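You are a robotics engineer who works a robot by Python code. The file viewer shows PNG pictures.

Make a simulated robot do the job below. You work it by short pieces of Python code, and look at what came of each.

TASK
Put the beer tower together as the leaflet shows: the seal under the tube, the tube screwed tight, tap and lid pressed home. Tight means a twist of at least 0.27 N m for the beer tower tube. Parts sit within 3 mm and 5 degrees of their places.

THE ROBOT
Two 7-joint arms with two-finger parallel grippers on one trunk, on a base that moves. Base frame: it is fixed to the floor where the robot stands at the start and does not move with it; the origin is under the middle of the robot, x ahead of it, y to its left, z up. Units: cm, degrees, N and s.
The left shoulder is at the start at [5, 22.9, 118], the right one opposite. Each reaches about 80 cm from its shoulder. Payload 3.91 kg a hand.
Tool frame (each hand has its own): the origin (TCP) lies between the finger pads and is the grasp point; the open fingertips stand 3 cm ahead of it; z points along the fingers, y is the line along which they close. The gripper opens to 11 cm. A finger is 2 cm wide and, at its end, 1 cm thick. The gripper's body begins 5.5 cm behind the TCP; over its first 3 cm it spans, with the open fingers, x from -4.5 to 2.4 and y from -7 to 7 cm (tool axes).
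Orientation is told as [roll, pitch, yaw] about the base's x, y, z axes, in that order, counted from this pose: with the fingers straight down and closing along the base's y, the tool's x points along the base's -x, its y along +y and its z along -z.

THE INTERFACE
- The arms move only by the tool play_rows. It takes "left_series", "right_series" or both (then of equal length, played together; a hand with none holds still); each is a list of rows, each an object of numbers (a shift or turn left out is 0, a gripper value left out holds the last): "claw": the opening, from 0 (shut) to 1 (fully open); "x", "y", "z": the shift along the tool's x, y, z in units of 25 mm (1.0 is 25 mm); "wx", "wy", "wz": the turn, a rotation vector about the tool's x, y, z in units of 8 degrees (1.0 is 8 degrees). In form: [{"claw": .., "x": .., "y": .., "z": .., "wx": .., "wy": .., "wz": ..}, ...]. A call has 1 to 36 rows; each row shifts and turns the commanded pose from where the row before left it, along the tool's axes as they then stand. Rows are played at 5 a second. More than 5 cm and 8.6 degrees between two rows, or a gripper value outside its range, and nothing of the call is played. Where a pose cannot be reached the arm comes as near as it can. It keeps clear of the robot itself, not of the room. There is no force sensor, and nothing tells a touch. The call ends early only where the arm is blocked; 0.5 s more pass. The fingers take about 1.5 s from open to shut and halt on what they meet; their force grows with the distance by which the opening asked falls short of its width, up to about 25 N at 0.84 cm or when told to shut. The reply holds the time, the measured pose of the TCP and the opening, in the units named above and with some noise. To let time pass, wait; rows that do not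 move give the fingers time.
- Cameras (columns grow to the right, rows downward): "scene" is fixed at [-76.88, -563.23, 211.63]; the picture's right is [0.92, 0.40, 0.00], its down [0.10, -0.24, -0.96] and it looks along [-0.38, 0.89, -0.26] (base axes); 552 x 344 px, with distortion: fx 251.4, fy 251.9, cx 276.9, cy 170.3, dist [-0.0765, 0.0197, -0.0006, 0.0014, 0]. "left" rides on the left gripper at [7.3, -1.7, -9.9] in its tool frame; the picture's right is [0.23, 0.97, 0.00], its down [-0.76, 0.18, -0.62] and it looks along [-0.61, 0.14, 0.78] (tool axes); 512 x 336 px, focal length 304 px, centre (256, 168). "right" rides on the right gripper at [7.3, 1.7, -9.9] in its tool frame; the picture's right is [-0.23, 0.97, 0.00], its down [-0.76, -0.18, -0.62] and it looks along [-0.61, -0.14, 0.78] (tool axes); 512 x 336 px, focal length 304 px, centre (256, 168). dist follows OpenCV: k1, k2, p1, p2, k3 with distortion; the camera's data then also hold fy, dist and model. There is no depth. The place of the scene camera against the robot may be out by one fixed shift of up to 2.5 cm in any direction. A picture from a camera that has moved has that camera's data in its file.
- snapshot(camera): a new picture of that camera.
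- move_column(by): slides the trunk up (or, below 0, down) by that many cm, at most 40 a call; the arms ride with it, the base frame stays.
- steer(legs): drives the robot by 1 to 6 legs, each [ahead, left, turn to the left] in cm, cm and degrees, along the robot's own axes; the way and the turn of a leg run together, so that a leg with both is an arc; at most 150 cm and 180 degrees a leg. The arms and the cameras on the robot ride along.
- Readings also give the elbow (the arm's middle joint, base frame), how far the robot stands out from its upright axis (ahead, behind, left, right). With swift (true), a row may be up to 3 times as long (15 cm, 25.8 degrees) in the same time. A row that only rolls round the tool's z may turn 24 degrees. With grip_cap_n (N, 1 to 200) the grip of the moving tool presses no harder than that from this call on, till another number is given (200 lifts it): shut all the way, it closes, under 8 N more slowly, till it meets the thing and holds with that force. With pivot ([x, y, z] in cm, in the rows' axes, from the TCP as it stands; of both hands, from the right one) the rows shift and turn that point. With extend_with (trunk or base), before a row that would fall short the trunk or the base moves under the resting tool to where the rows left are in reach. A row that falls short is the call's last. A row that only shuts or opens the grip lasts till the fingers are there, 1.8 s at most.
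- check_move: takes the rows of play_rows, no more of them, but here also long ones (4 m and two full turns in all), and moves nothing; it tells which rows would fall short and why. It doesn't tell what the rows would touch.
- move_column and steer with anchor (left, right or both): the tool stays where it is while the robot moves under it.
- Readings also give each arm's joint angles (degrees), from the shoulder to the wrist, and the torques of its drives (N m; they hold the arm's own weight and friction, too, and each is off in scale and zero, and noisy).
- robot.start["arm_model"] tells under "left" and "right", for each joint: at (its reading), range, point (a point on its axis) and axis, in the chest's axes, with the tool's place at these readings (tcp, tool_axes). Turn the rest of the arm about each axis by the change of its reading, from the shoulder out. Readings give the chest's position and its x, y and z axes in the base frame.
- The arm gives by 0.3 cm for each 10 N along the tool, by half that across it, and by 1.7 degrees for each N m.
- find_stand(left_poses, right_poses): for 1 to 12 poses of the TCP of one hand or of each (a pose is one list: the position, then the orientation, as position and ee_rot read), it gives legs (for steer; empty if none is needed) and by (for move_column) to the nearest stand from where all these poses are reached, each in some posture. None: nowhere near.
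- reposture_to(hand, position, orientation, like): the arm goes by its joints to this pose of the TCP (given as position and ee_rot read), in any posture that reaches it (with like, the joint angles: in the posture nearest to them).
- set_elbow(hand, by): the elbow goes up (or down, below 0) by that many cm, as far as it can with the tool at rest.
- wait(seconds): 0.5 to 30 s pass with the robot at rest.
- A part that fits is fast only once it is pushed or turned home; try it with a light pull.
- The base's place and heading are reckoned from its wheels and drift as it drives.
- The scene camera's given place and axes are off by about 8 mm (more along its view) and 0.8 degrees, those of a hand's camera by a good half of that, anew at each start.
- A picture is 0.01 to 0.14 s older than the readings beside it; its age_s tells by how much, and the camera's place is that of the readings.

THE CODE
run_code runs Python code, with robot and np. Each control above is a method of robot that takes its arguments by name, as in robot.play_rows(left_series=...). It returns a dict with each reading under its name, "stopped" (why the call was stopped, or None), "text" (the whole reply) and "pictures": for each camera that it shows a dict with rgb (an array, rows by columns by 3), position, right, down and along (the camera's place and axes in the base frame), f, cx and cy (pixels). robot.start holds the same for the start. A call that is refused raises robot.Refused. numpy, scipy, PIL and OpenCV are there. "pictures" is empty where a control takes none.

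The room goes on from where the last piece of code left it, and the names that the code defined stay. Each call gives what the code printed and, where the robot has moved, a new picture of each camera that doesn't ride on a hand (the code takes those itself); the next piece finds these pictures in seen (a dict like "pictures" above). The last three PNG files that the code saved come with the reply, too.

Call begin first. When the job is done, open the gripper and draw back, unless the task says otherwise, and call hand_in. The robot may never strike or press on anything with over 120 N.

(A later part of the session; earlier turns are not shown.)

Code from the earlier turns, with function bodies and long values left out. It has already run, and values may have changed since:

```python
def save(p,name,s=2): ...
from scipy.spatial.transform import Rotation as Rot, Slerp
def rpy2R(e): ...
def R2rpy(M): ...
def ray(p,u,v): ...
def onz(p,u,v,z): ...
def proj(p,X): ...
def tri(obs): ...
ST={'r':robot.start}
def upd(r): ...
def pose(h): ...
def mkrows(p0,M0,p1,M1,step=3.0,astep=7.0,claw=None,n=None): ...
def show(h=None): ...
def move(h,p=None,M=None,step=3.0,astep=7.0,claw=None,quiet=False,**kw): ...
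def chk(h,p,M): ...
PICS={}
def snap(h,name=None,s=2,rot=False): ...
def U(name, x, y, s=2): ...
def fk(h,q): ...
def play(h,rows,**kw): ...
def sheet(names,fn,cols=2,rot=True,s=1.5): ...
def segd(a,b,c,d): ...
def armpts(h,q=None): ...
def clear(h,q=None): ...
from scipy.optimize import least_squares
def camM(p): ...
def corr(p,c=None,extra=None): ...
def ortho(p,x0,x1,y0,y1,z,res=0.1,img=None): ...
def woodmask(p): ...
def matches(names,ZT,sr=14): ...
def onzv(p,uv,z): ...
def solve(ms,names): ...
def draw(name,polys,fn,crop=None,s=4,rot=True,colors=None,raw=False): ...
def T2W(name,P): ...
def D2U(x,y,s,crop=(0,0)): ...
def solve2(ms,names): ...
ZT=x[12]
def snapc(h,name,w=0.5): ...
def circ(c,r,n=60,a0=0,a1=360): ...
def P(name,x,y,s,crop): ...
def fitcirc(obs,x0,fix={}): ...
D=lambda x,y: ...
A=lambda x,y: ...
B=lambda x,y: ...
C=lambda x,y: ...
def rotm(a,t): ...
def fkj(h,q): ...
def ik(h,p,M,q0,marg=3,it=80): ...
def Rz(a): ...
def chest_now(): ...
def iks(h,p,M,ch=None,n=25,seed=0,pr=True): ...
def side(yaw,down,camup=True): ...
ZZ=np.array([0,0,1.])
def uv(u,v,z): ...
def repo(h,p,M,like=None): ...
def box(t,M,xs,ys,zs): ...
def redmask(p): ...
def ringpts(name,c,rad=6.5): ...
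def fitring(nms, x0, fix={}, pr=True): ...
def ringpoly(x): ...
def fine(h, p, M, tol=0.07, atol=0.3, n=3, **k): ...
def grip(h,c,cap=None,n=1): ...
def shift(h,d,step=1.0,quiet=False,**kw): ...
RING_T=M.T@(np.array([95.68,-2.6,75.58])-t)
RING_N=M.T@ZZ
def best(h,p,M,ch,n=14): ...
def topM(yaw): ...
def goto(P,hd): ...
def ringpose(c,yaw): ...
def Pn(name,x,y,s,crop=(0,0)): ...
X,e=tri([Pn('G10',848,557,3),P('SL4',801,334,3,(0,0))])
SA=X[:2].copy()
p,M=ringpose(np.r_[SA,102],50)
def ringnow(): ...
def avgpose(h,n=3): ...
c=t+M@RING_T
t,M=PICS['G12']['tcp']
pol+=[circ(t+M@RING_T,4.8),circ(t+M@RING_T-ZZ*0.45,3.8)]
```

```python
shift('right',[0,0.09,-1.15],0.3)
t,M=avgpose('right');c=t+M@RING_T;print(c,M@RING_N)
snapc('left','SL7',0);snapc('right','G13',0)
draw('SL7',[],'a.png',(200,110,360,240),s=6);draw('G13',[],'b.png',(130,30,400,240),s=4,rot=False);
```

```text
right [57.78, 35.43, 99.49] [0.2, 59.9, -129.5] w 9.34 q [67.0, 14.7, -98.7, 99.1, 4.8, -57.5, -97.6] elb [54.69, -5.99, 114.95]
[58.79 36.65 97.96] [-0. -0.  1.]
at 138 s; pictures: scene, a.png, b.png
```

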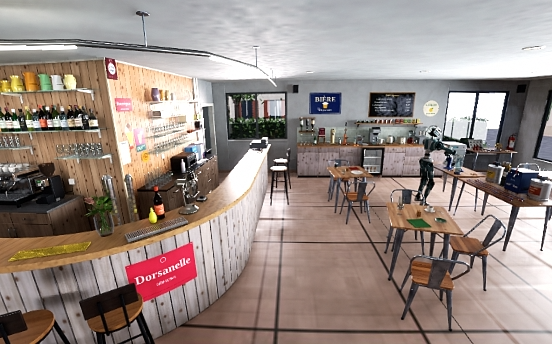

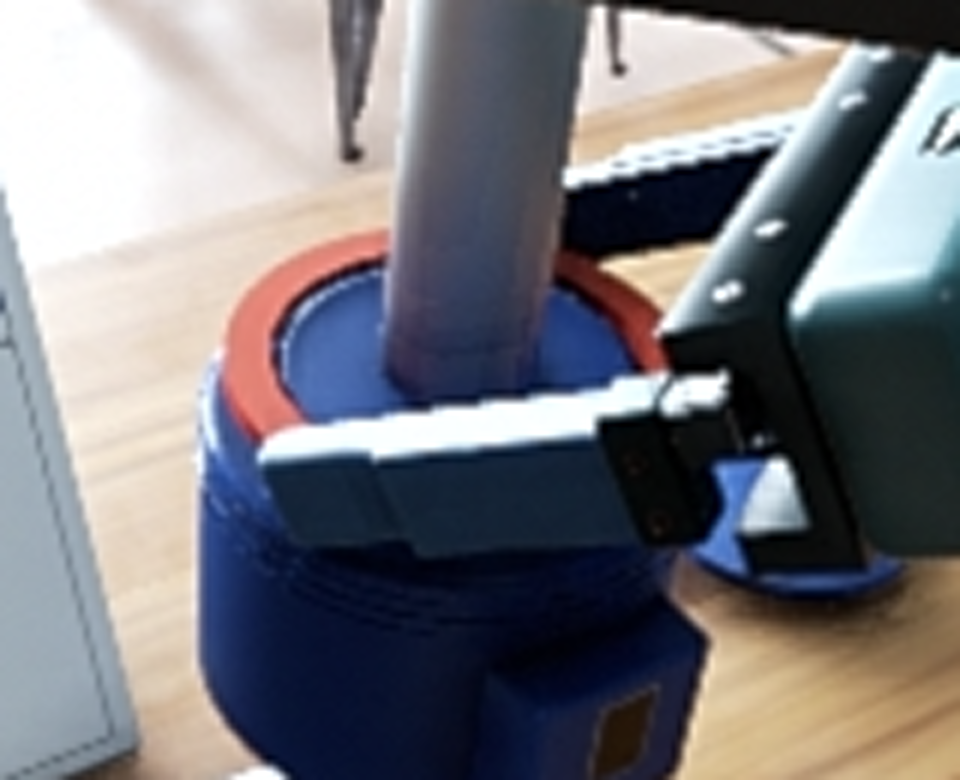

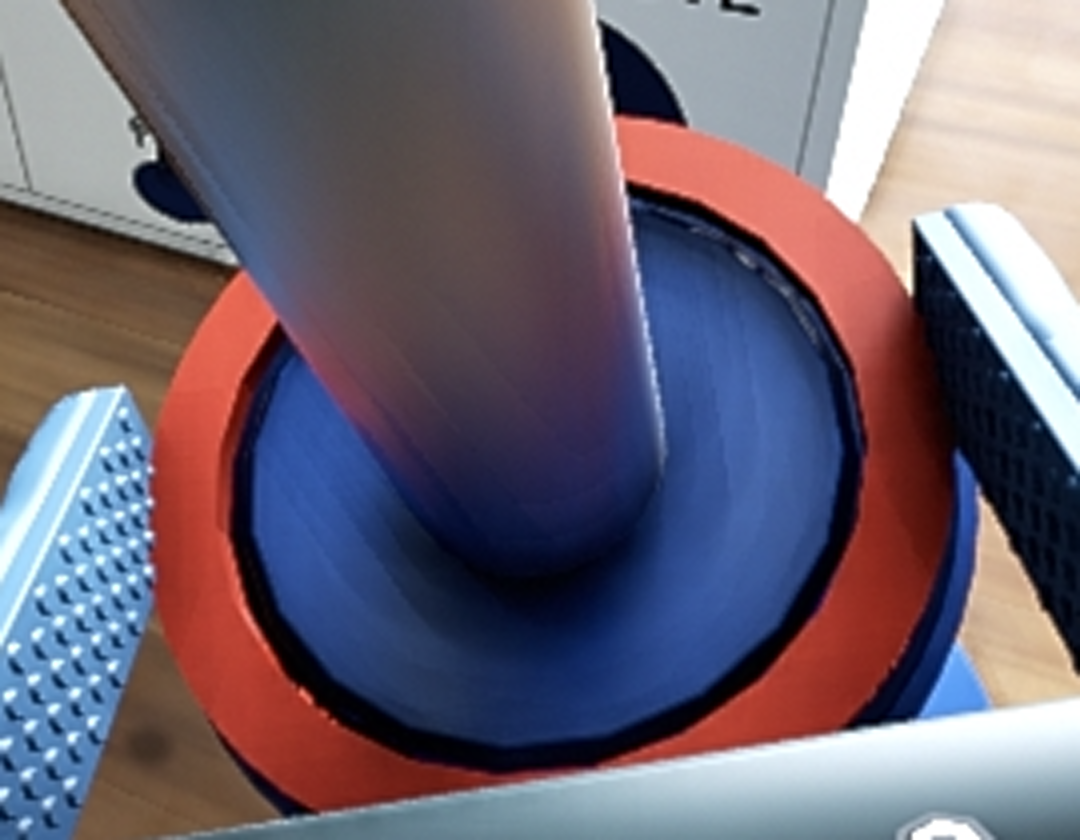

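```python
shift('right',[0,0,-0.2],0.2)
print(ringnow())
grip('right',1.0)
shift('right',[0,0,1.5],0.7)
snapc('right','G14')
p,M=pose('right');shift('right',-np.array([np.cos(np.radians(50)),np.sin(np.radians(50)),0])*9+ZZ*5,1.5)
snapc('left','SL8');snapc('right','G15',0)
r8=fitring(['SL8','G14'],[58.8,36.6,97.4,4.8,3.8,0,0,0],{5:0})
draw('SL8',[],'a.png',(200,110,360,240),s=6);draw('G14',[],'b.png',(130,30,400,240),s=4,rot=False);
```

```text
right [57.73, 35.37, 99.33] [0.0, 60.1, -129.6] w 9.34 q [66.8, 14.7, -98.8, 99.0, 4.3, -57.4, -97.4] elb [54.84, -5.23, 115.02]
[58.76 36.6  97.8 ]
right width 11.01
right [57.69, 35.33, 100.85] [0.0, 60.1, -129.6] w 11.01 q [68.2, 15.1, -98.1, 100.7, 6.2, -58.6, -98.2] elb [55.02, -5.7, 115.35]
right [52.04, 28.45, 105.86] [0.0, 60.1, -129.6] w 11.01 q [70.2, 23.9, -97.5, 124.4, 7.0, -73.3, -97.3] elb [56.05, -10.4, 117.11]
[58.61 36.61 97.37  4.77  3.88  0.   -0.66 -0.08] med px 0.94 579
at 143 s; pictures: scene, a.png, b.png
```

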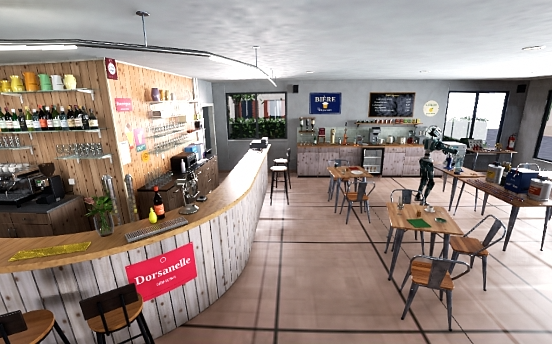

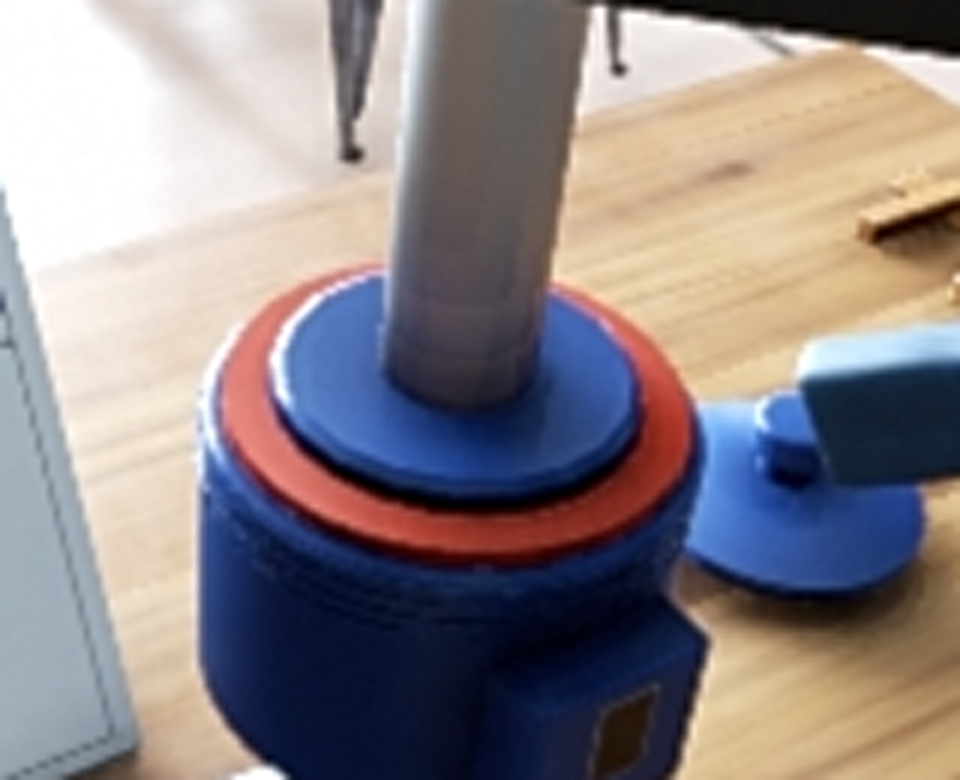

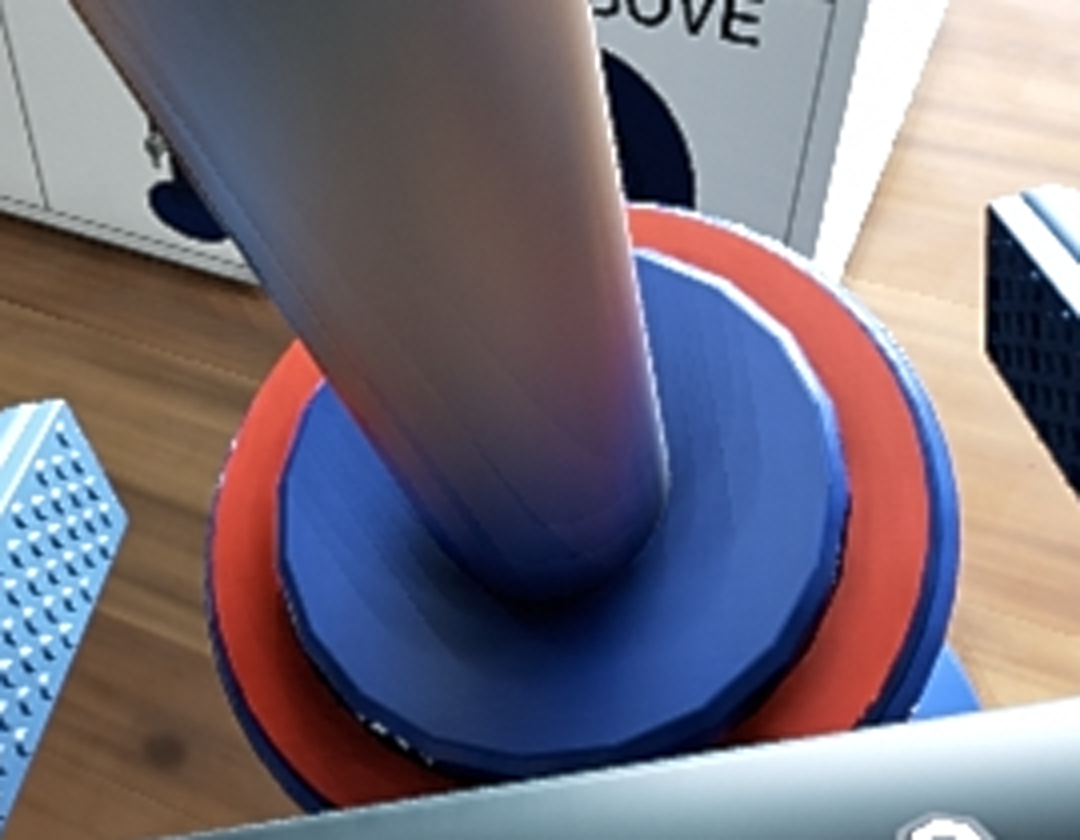

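```python
TUBE=np.array([66.05,-7.1]);T3=np.r_[TUBE,0];S3=np.r_[SA,0]
OBS={'rod':(np.r_[SA,98.],np.r_[SA,119.],1.5),'tube':(np.r_[TUBE,76.],np.r_[TUBE,104.],5.)}
def hv(a): return np.array([np.cos(np.radians(a)),np.sin(np.radians(a)),0])
c,hd=chest_now()
for zc in (128,118):
  for yaw in (-20,10,30,50):
    ch=([c[0],c[1],zc],hd)
    print(zc,yaw,best('right',T3+ZZ*96-hv(yaw)*1.0,side(yaw,0),ch),best('right',T3+ZZ*96-hv(yaw)*9,side(yaw,0),ch),best('right',T3+ZZ*96-hv(yaw)*10,side(yaw,10),ch))
ch=(uv(4,-4,118),20)
for yaw in (10,20,30):
    print('back',yaw,best('right',T3+ZZ*96-hv(yaw)*1.0,side(yaw,0),ch),best('right',T3+ZZ*96-hv(yaw)*10,side(yaw,0),ch))
```

```text
128 -20 (36, [-7, 31, -32, 108, -69, -77, -84]) (30, [-14, 28, -39, 114, -78, -85, -85]) (23, [-16, 27, -36, 121, -69, -83, -93])
128 10 (32, [21, 66, -80, 112, -63, -74, -53]) (25, [6, 68, -76, 119, -72, -83, -54]) (17, [-44, 9, 8, 127, -56, -9, -111])
128 30 (37, [-23, 58, -21, 107, -102, -34, -31]) (32, [18, 80, -90, 112, -89, -70, -31]) (25, [22, 86, -94, 119, -82, -61, -34])
128 50 (47, [38, 76, -97, 97, -111, -54, -4]) (46, [29, 84, -96, 98, -116, -64, -2]) (40, [31, 90, -97, 104, -116, -52, -1])
118 -20 (19, [-7, 32, -25, 125, -61, -78, -103]) (12, [-14, 28, -34, 132, -74, -85, -104]) (6, [-25, 2, -19, 138, -71, -64, -123])
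118 10 (14, [9, 76, -57, 130, -53, -70, -65]) (5, [-7, 80, -57, 139, -65, -81, -63]) None
118 30 (20, [-34, 42, 11, 124, -59, -5, -80]) (13, [-49, 25, 26, 131, -47, 12, -97]) (8, [4, 105, -70, 136, -76, -59, -34])
118 50 (31, [26, 91, -73, 113, -110, -42, -2]) (29, [10, 101, -71, 115, -113, -59, 0]) (24, [12, 108, -73, 120, -113, -50, 3])
back 10 (33, [32, 49, -61, 111, -42, -64, -84]) (18, [18, 52, -59, 126, -50, -73, -87])
back 20 (33, [34, 55, -65, 111, -44, -53, -76]) (17, [11, 61, -52, 127, 128, 57, 101])
back 30 (34, [39, 61, -70, 110, -51, -42, -65]) (20, [-17, 40, -8, 124, -37, -18, -109])
at 143 s; pictures: none, as the robot has not moved
```

```python
YT=38
move('right',[50,15,120],side(45,20),step=2.5);print(clear('right'))
move('right',T3+ZZ*120-hv(YT)*11,side(YT,10),step=2.5);print(clear('right'))
snapc('right','T0')
chk('right',T3+ZZ*97-hv(YT)*11,side(YT,0))
draw('T0',[circ(T3+ZZ*105.76,5),circ(T3+ZZ*76.2,5)],'a.png',s=3,rot=False);
```

```text
!! ['right hand out of reach, approached as far as the arm can: row 5 (row 5: joint 4 at its end (1 is at the shoulder); short by 1.3 cm and 1.0 degrees)']
right [50.74, 21.18, 113.84] [1.0, 65.6, -131.9] w 11.01 q [75.4, 35.4, -92.8, 144.0, 8.8, -83.6, -96.7] elb [56.0, -16.27, 120.65]
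{'rod': [np.float64(50.7), np.float64(33.0), np.float64(15.9)], 'tube': [np.float64(16.2), np.float64(16.2), np.float64(28.1)]}
!! ['right hand out of reach, approached as far as the arm can: row 1 (row 1: joint 4 at its end (1 is at the shoulder); short by 2.3 cm and 1.0 degrees)']
right [50.75, 21.0, 113.74] [1.0, 65.6, -131.9] w 11.01 q [75.4, 35.6, -92.7, 143.9, 8.9, -83.3, -96.8] elb [56.15, -16.14, 120.72]
{'rod': [np.float64(50.8), np.float64(33.0), np.float64(15.9)], 'tube': [np.float64(16.3), np.float64(16.3), np.float64(28.0)]}
right hand would fall short: row 1, 2, 3, 4, 5, 6, 7, 8 (row 1: joint 4 at its end (1 is at the shoulder); short by 4.8 cm and 3.0 degrees; another posture of the arm reaches the last pose; with extend_with the robot looks for a place from which the rows are in reach)
at 145 s; pictures: scene, a.png
```

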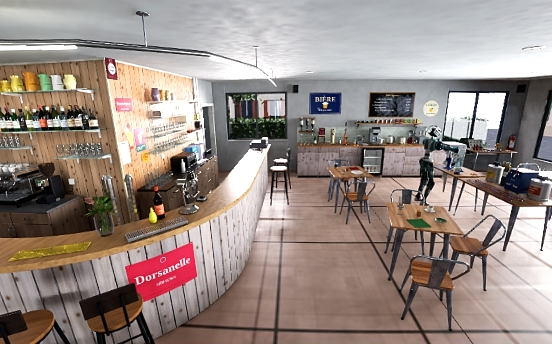

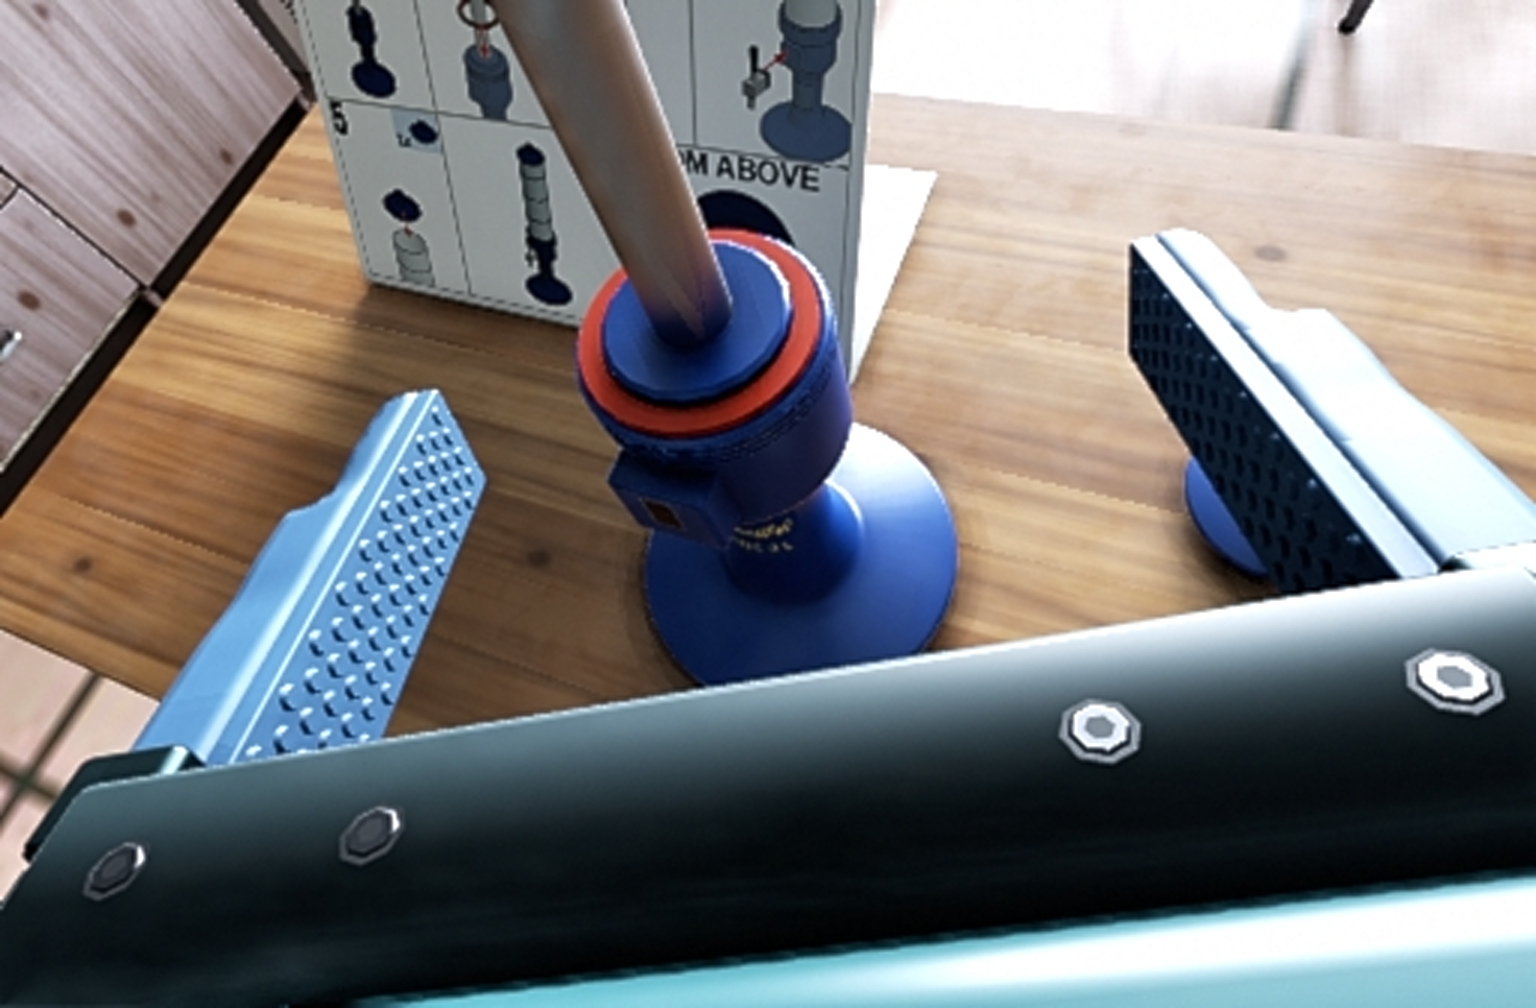

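```python
goto(uv(3,-3,0),20);show()
move('right',[52,8,116],side(35,20),step=2.5);print(clear('right'))
YT=22
chk('right',T3+ZZ*112-hv(YT)*14,side(YT,15))
```

```text
[4.63, -1.91, 20.2] None [4.24, -1.98, 127.33]
left [29.51, 31.86, 113.03] [0.0, -15.3, -24.8] w 10.99 q [48.6, 61.9, -33.3, 134.3, -95.3, 101.3, -163.5] elb [3.65, 51.07, 118.32]
right [41.18, 9.06, 113.65] [1.0, 65.6, -131.8] w 11.01 q [75.4, 35.7, -92.8, 143.9, 8.8, -83.2, -96.8] elb [46.49, -28.55, 120.76]
right [51.97, 8.09, 116.03] [0.6, 70.0, -144.4] w 11.01 q [77.8, 41.0, -88.1, 131.5, 10.0, -76.8, -96.7] elb [45.77, -31.0, 122.26]
{'rod': [np.float64(67.0), np.float64(43.0), np.float64(28.0)], 'tube': [np.float64(31.2), np.float64(26.9), np.float64(18.9)]}
right hand would fall short: row 4, 5 (row 4: joint 4 at its end (1 is at the shoulder); short by 2.2 cm and 1.0 degrees; the last pose is in reach with the trunk moved by -25.0 cm; with extend_with the robot looks for a place from which the rows are in reach)
at 149 s; pictures: scene
```

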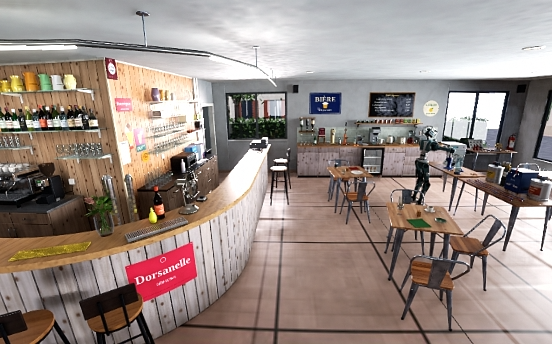

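```python
lat=hv(YT+90)
p1=T3+ZZ*99-hv(YT)*13+lat*18;print(p1)
chk('right',p1,side(YT,0))
move('right',p1,side(YT,0),step=2.5);print(clear('right'))
p2=T3+ZZ*97-hv(YT)*13
chk('right',p2,side(YT,0))
move('right',p2,side(YT,0),step=2.5);print(clear('right'))
move('left',[42,14,118],[0,0,-30]);print(clear('left'))
snapc('right','T1');snapc('left','T2',0)
pol=[circ(T3+ZZ*105.76,5),circ(T3+ZZ*76.2,5),circ(T3+ZZ*76.0,5.8)]
draw('T1',pol,'a.png',s=3,rot=False);draw('T2',pol,'b.png',s=3);
```

```text
[47.25  4.72 99.  ]
every row is in reach
right [47.22, 4.75, 99.01] [-89.9, 89.5, 111.9] w 11.01 q [49.0, 31.5, -107.7, 113.8, -48.9, -94.1, -73.2] elb [40.77, -28.48, 109.05]
{'rod': [np.float64(65.9), np.float64(47.1), np.float64(32.4)], 'tube': [np.float64(28.2), np.float64(26.5), np.float64(17.1)]}
every row is in reach
right [53.73, -12.0, 96.79] [29.1, 89.7, -129.0] w 11.01 q [53.6, 60.7, -115.9, 115.1, -59.6, -78.7, -51.2] elb [38.28, -41.75, 116.54]
{'rod': [np.float64(70.8), np.float64(58.7), np.float64(47.5)], 'tube': [np.float64(41.4), np.float64(27.1), np.float64(8.1)]}
left [42.04, 14.08, 117.98] [-0.1, 0.0, -30.0] w 10.99 q [96.8, 18.4, -79.9, 98.7, -81.5, 101.0, -148.5] elb [26.46, 39.22, 131.31]
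{'rod': [np.float64(33.3), np.float64(29.0), np.float64(26.6)], 'tube': [np.float64(61.6), np.float64(41.0), np.float64(30.0)]}
at 156 s; pictures: scene, a.png, b.png
```

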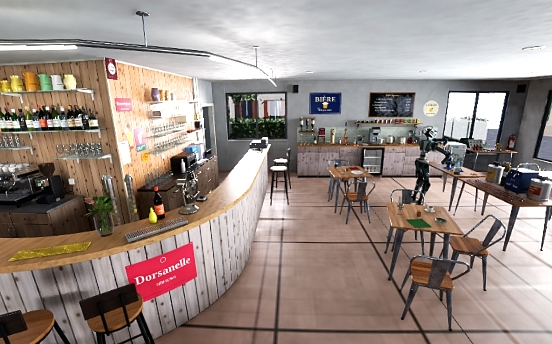

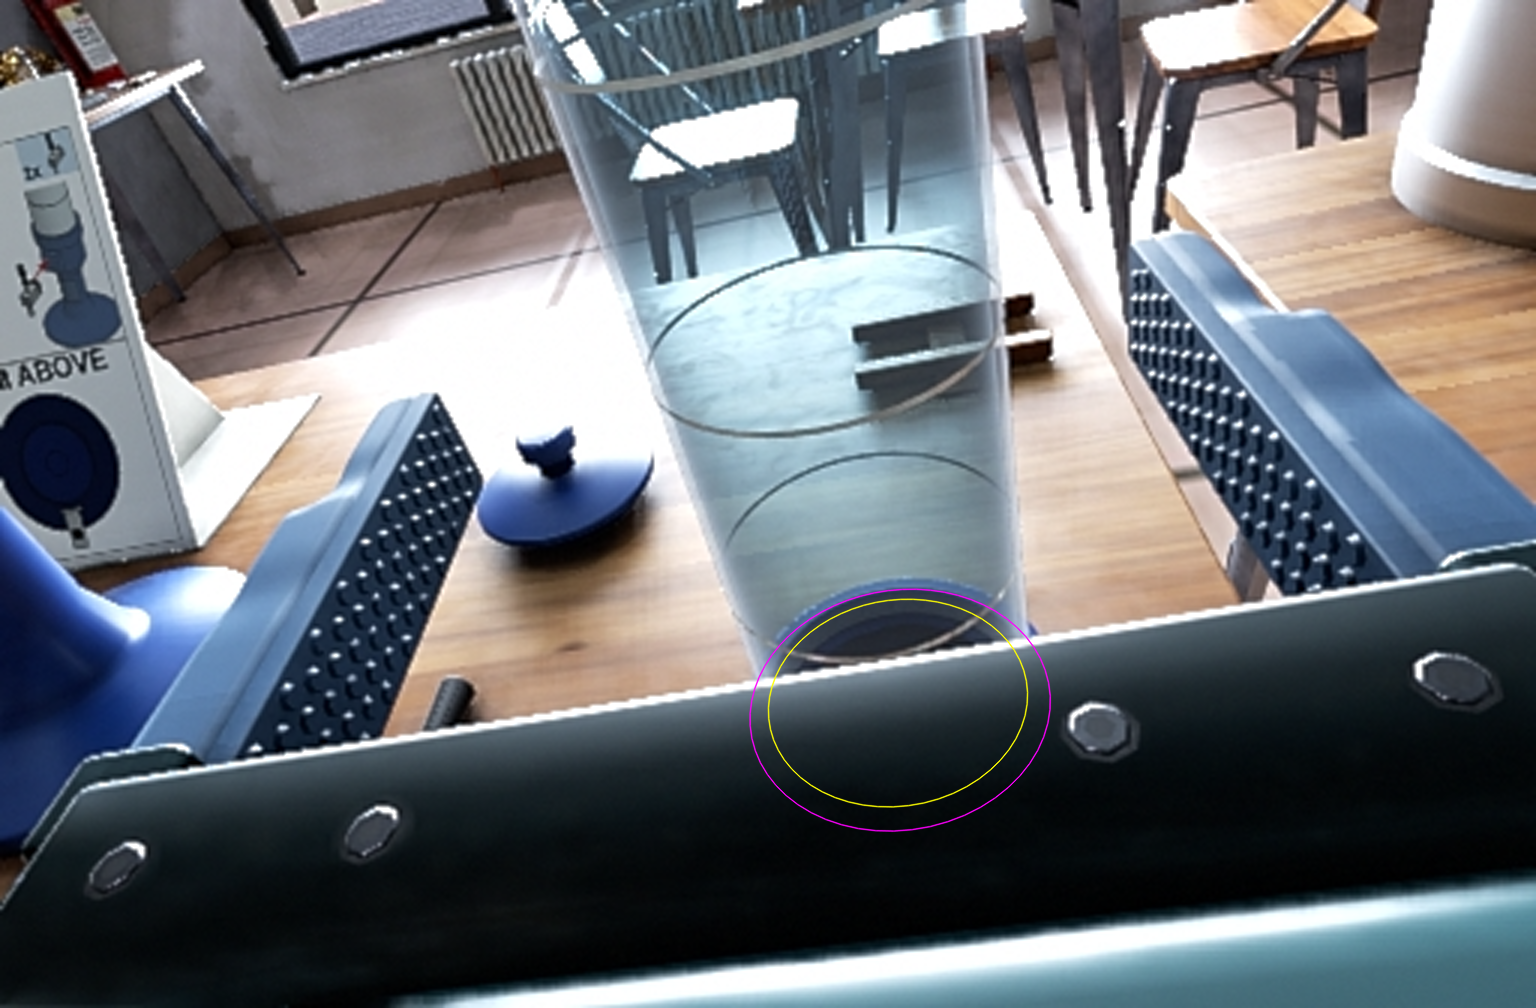

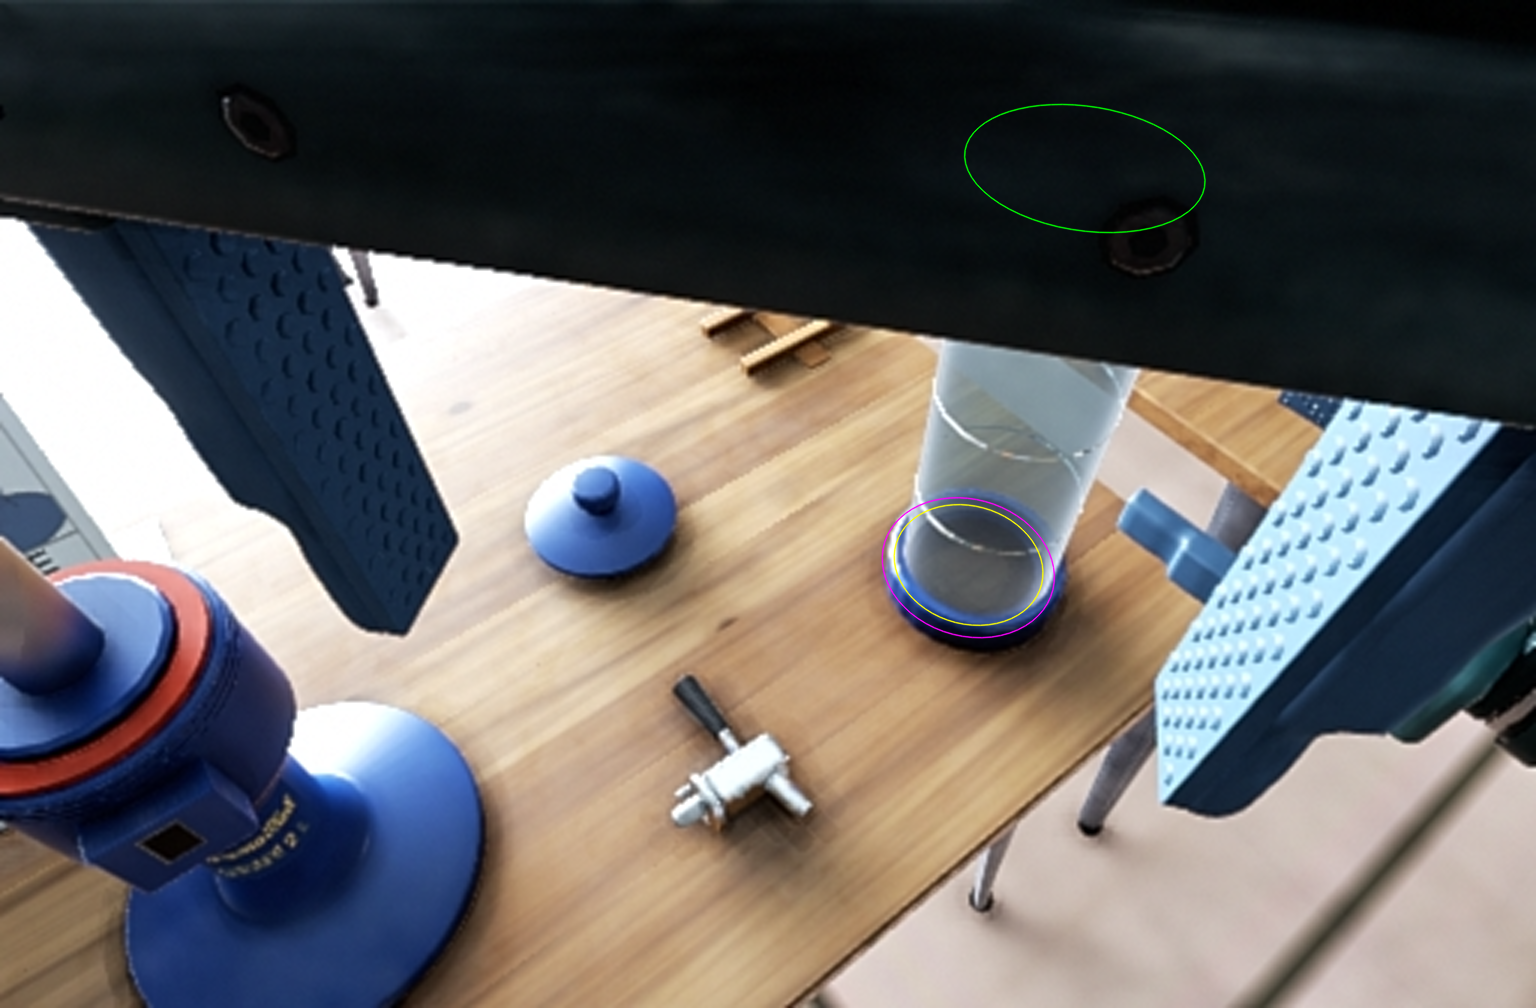

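```python
def fitcyl(obs,x0,r=None):
    def f(x):
        out=[]
        for p,u,v in obs:
            o,d=ray(p,u,v);n=np.array([-d[1],d[0]]);n/=np.linalg.norm(n)
            out.append(abs(n@(x[:2]-o[:2]))-(x[2] if r is None else r))
        return out
    s=least_squares(f,x0 if r is None else x0[:2]);return s.x,s.fun
A=lambda x,y:Pn('T1',x,y,3);B=lambda x,y:P('T2',x,y,3,(0,0))
obs=[A(533,62),A(590,215),A(680,455),A(760,678),A(983,35),A(997,230),A(1016,480),A(1027,630),B(939,345),B(912,498),B(1136,372),B(1068,545)]
print(fitcyl(obs,[66,-7.3,5]),fitcyl(obs,[66,-7.3,5],5))
x,_=fitcyl(obs,[66,-7.3,5]);TUBE=x[:2];T3=np.r_[TUBE,0]
move('right',T3+ZZ*96.5-hv(YT)*7.5,side(YT,0),step=1.5)
snapc('right','T3')
def cylpol(c,r,zs): return [circ(np.r_[c[:2],z],r) for z in zs]
draw('T3',cylpol(TUBE,5,(82.5,88.7,95,101)),'a.png',s=3,rot=False)
t,M=PICS['T3']['tcp'];print(M.T@(T3+ZZ*t[2]-t))
```

```text
(array([65.82, -7.51,  4.92]), array([ 0.03, -0.  , -0.08, -0.07,  0.03, -0.01, -0.04, -0.09,  0.09,
        0.  , -0.05,  0.19])) (array([65.87, -7.5 ]), array([-0.03, -0.06, -0.14, -0.12, -0.05, -0.09, -0.13, -0.17, -0.02,
       -0.11, -0.09,  0.16]))
right [59.19, -10.51, 96.7] [26.1, 89.7, -132.0] w 11.01 q [56.7, 57.3, -112.2, 107.3, -55.0, -71.8, -49.2] elb [39.38, -40.26, 116.26]
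[ 0.02 -0.29  7.2 ]
at 159 s; pictures: scene, a.png
```

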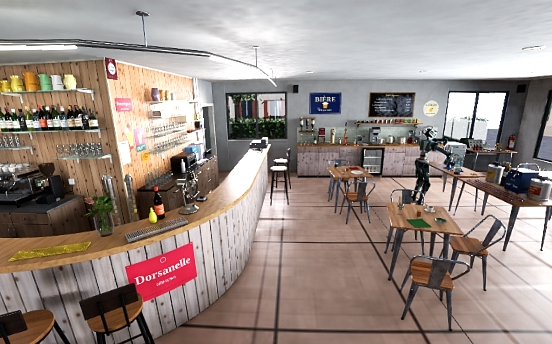

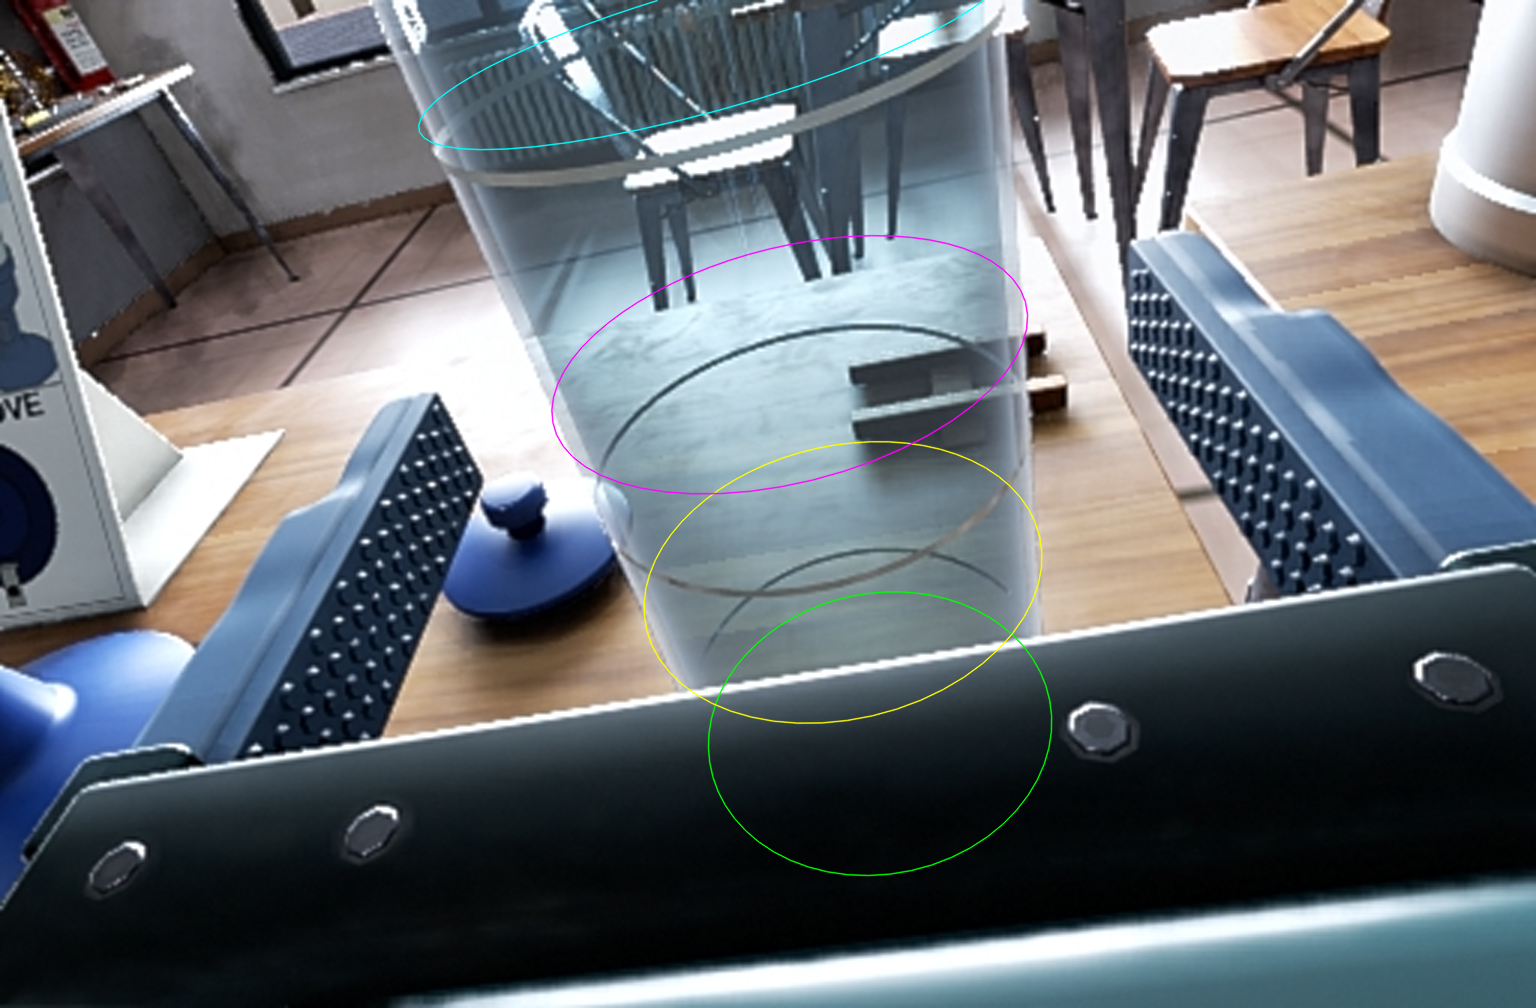

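```python
def servo(h,p,M,tol=0.08,atol=0.25,n=3,step=1.0,navg=3):
    p=np.array(p,float)
    for i in range(n+1):
        a,A_=avgpose(h,navg);e=np.linalg.norm(a-p);ea=np.linalg.norm(Rot.from_matrix(A_.T@M).as_rotvec(degrees=True))
        if (e<tol and ea<atol) or i==n: break
        r=play(h,mkrows(a,A_,p,M,step,4))
        if r['stopped']: break
    print(h,'err',a-p,Rot.from_matrix(A_@M.T).as_rotvec(degrees=True),'q',ST['r'][h+'_joint angles']);return a,A_
Mt=side(YT,0)
servo('right',T3+ZZ*96.5-hv(YT)*6,Mt,n=2)
shift('right',hv(YT)*5,0.8)
a,A_=servo('right',T3+ZZ*96.5-hv(YT)*1.0,Mt,n=1,tol=0.12)
snapc('right','T4',0);snapc('left','T5',0)
draw('T4',cylpol(TUBE,5,(92.4,96.5,100.3)),'a.png',s=2,rot=False);draw('T5',cylpol(TUBE,5,(76.2,84.3,92.4)),'b.png',s=2);
```

```text
right err [-0.09  0.05 -0.04] [-0.18  0.15 -0.07] q [57.6, 55.3, -112.4, 104.9, -53.9, -71.2, -48.7]
right [64.93, -7.79, 96.67] [21.4, 89.8, -136.6] w 11.01 q [59.5, 51.2, -109.5, 96.5, -51.2, -65.1, -47.0] elb [41.37, -37.17, 116.4]
right err [-0.08 -0.    0.03] [-0.15  0.13 -0.13] q [59.4, 51.1, -109.5, 96.3, -51.2, -65.1, -47.0]
at 168 s; pictures: scene, a.png, b.png
```

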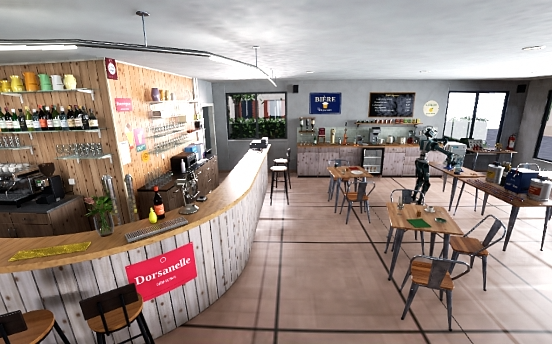

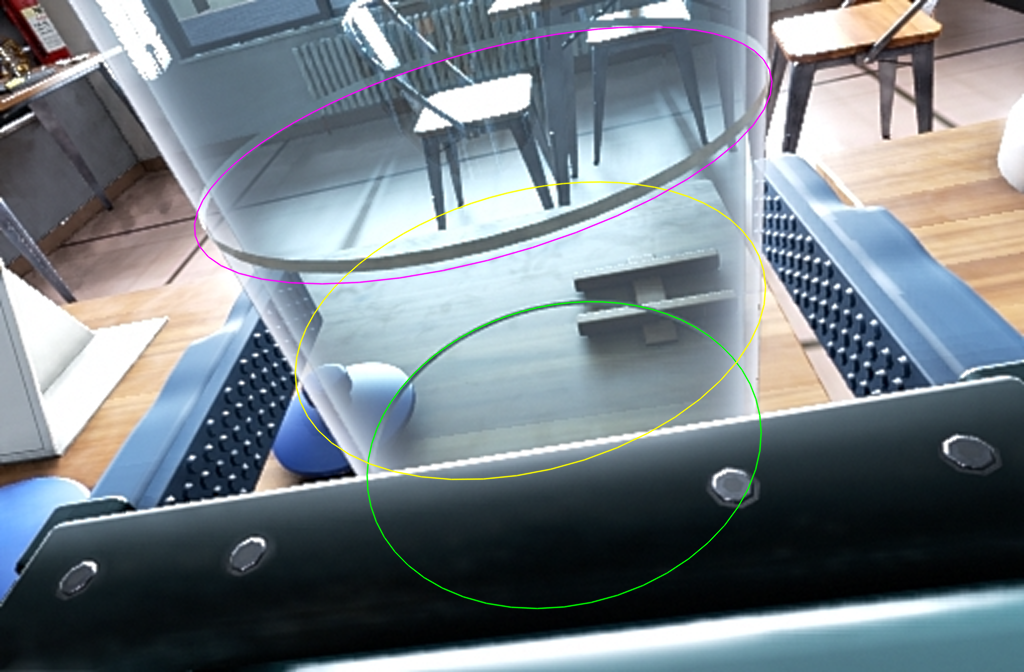

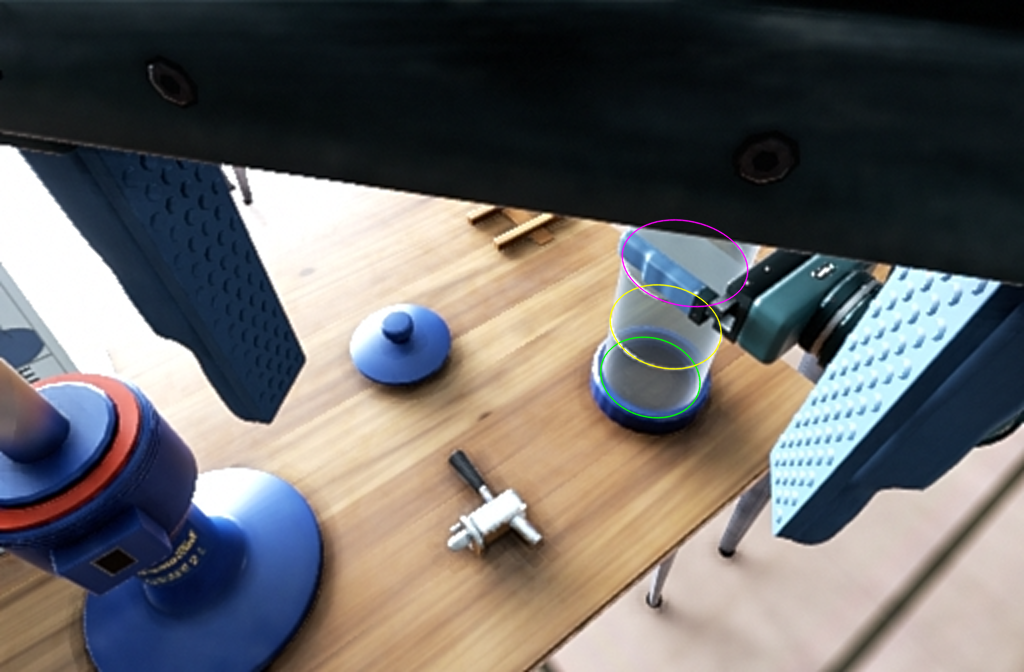

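```python
print(ST['r']['right_joint torques'])
grip('right',0,cap=25)
a,A_=avgpose('right',3)
TB_T=A_.T@(T3+ZZ*ZT-a);TB_N=A_.T@ZZ;print(TB_T,TB_N,ST['r']['right_grip_width'])
snapc('right','T6',0)
shift('right',[0,0,5],0.8)
snapc('right','T7');snapc('left','T8',0);print(ST['r']['right_joint torques'],ST['r']['right_grip_width'])
def tubepol(t,M,items=((0,5.8),(2.4,5.8),(2.4,5),(10.6,5),(18.7,5),(26.8,5),(32,5))):
    b=t+M@TB_T;n=M@TB_N;e1=np.cross(n,[1,0,0]);e1/=np.linalg.norm(e1);e2=np.cross(n,e1);a=np.linspace(0,2*np.pi,60)[:,None]
    return [b+n*h+r*(np.cos(a)*e1+np.sin(a)*e2) for h,r in items]
pol=tubepol(*PICS['T7']['tcp'])
draw('T7',pol[4:6],'a.png',s=2,rot=False);draw('T8',pol,'b.png',(240,90,420,240),s=6)
print(np.abs(PICS['T6']['rgb'].astype(int)-PICS['T7']['rgb']).mean())
```

```text
[11.51, 3.21, 5.18, 1.63, -0.62, -0.67, -0.04]
right width 9.93
[-22.8   -0.02   1.18] [ 1.  0. -0.] 9.93
right [64.76, -7.77, 101.52] [71.9, 89.8, -86.2] w 9.93 q [64.5, 55.6, -108.6, 104.6, -46.5, -63.8, -52.8] elb [41.35, -38.97, 118.57]
[13.34, 2.25, 6.92, 1.73, -1.2, -1.07, -0.05] 9.93
19.477378239707342
at 173 s; pictures: scene, a.png, b.png
```

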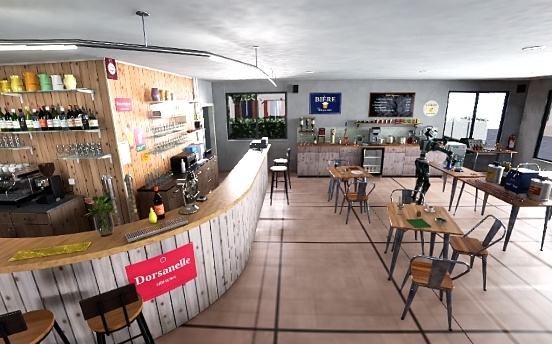

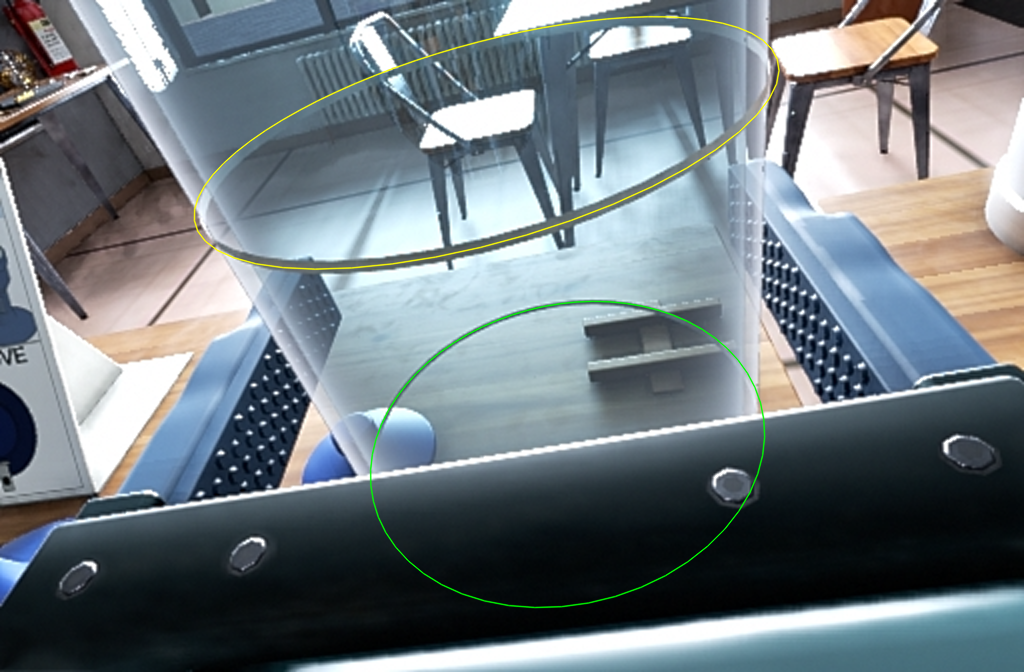

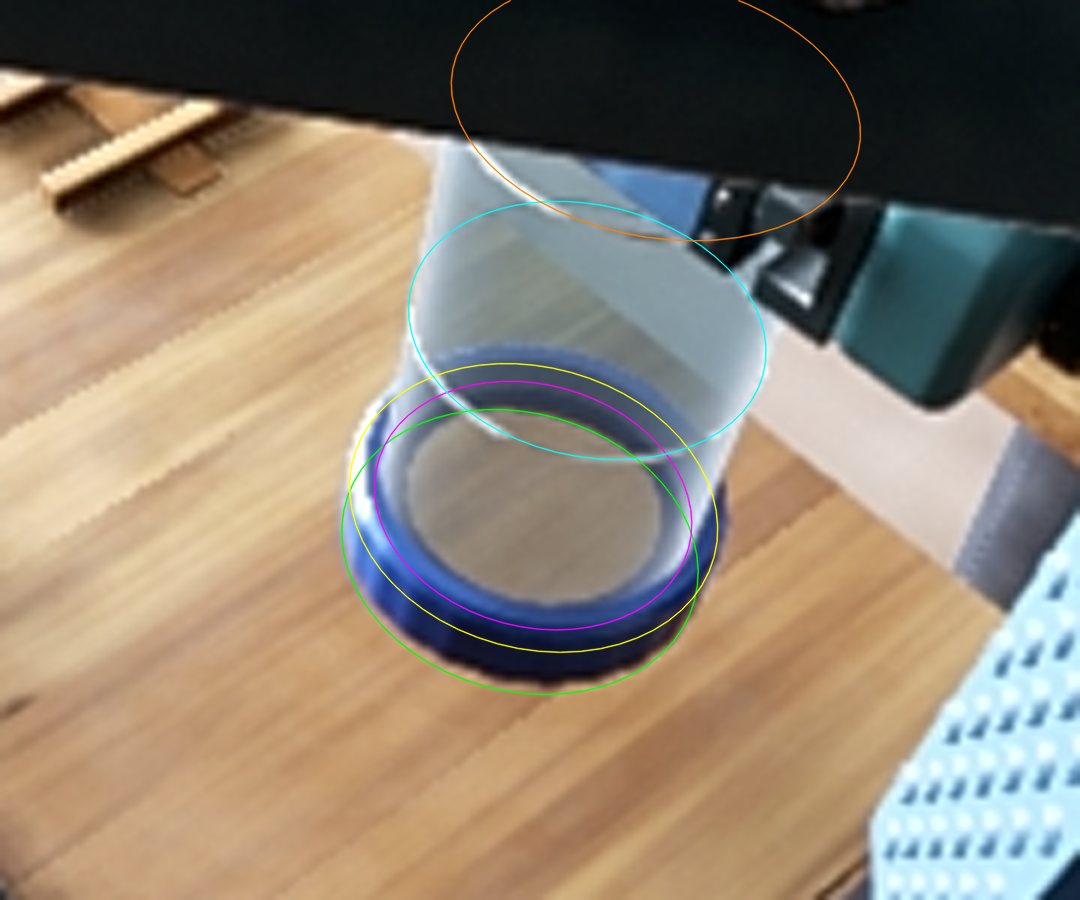

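```python
move('left',uv(42,22,120),[0,-20,-10]);print(clear('left'))
chk('right',[64,2,120],side(32,0))
move('right',[64,2,120],side(32,0),step=2,astep=4)
chk('right',[60,6,143],side(42,0))
move('right',[60,6,143],side(42,0),step=2,astep=4)
goto(uv(15,3,0),20);show()
snapc('right','T9');draw('T9',tubepol(*PICS['T9']['tcp'])[4:6],'a.png',s=2,rot=False);
```

```text
left [31.98, 35.1, 120.1] [-0.1, -20.0, -10.3] w 10.99 q [90.8, 71.4, -67.8, 127.4, -84.4, 90.0, -153.5] elb [2.14, 52.23, 128.46]
{'rod': [np.float64(56.4), np.float64(36.8), np.float64(25.4)], 'tube': [np.float64(69.6), np.float64(63.4), np.float64(51.6)]}
every row is in reach
right [64.07, 1.94, 119.94] [110.6, 89.7, -37.4] w 9.93 q [88.2, 53.6, -102.2, 118.3, -15.9, -54.7, -76.0] elb [43.74, -37.38, 126.29]
every row is in reach
right [60.13, 5.99, 143.14] [-133.6, 89.7, 88.5] w 9.93 q [121.3, 49.5, -96.6, 114.7, 32.8, -44.3, -100.0] elb [41.73, -36.44, 138.45]
[13.28, 7.73, 19.9] None [13.15, 8.24, 127.41]
left [41.07, 45.24, 120.11] [0.0, -19.8, -10.4] w 10.99 q [93.1, 71.5, -70.5, 127.3, -84.2, 89.3, -153.5] elb [10.91, 62.38, 128.82]
right [69.04, 15.99, 143.13] [-62.4, 89.7, 159.6] w 9.93 q [121.4, 49.5, -96.7, 114.8, 33.2, -44.3, -100.2] elb [50.88, -26.18, 138.5]
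at 183 s; pictures: scene, a.png
```

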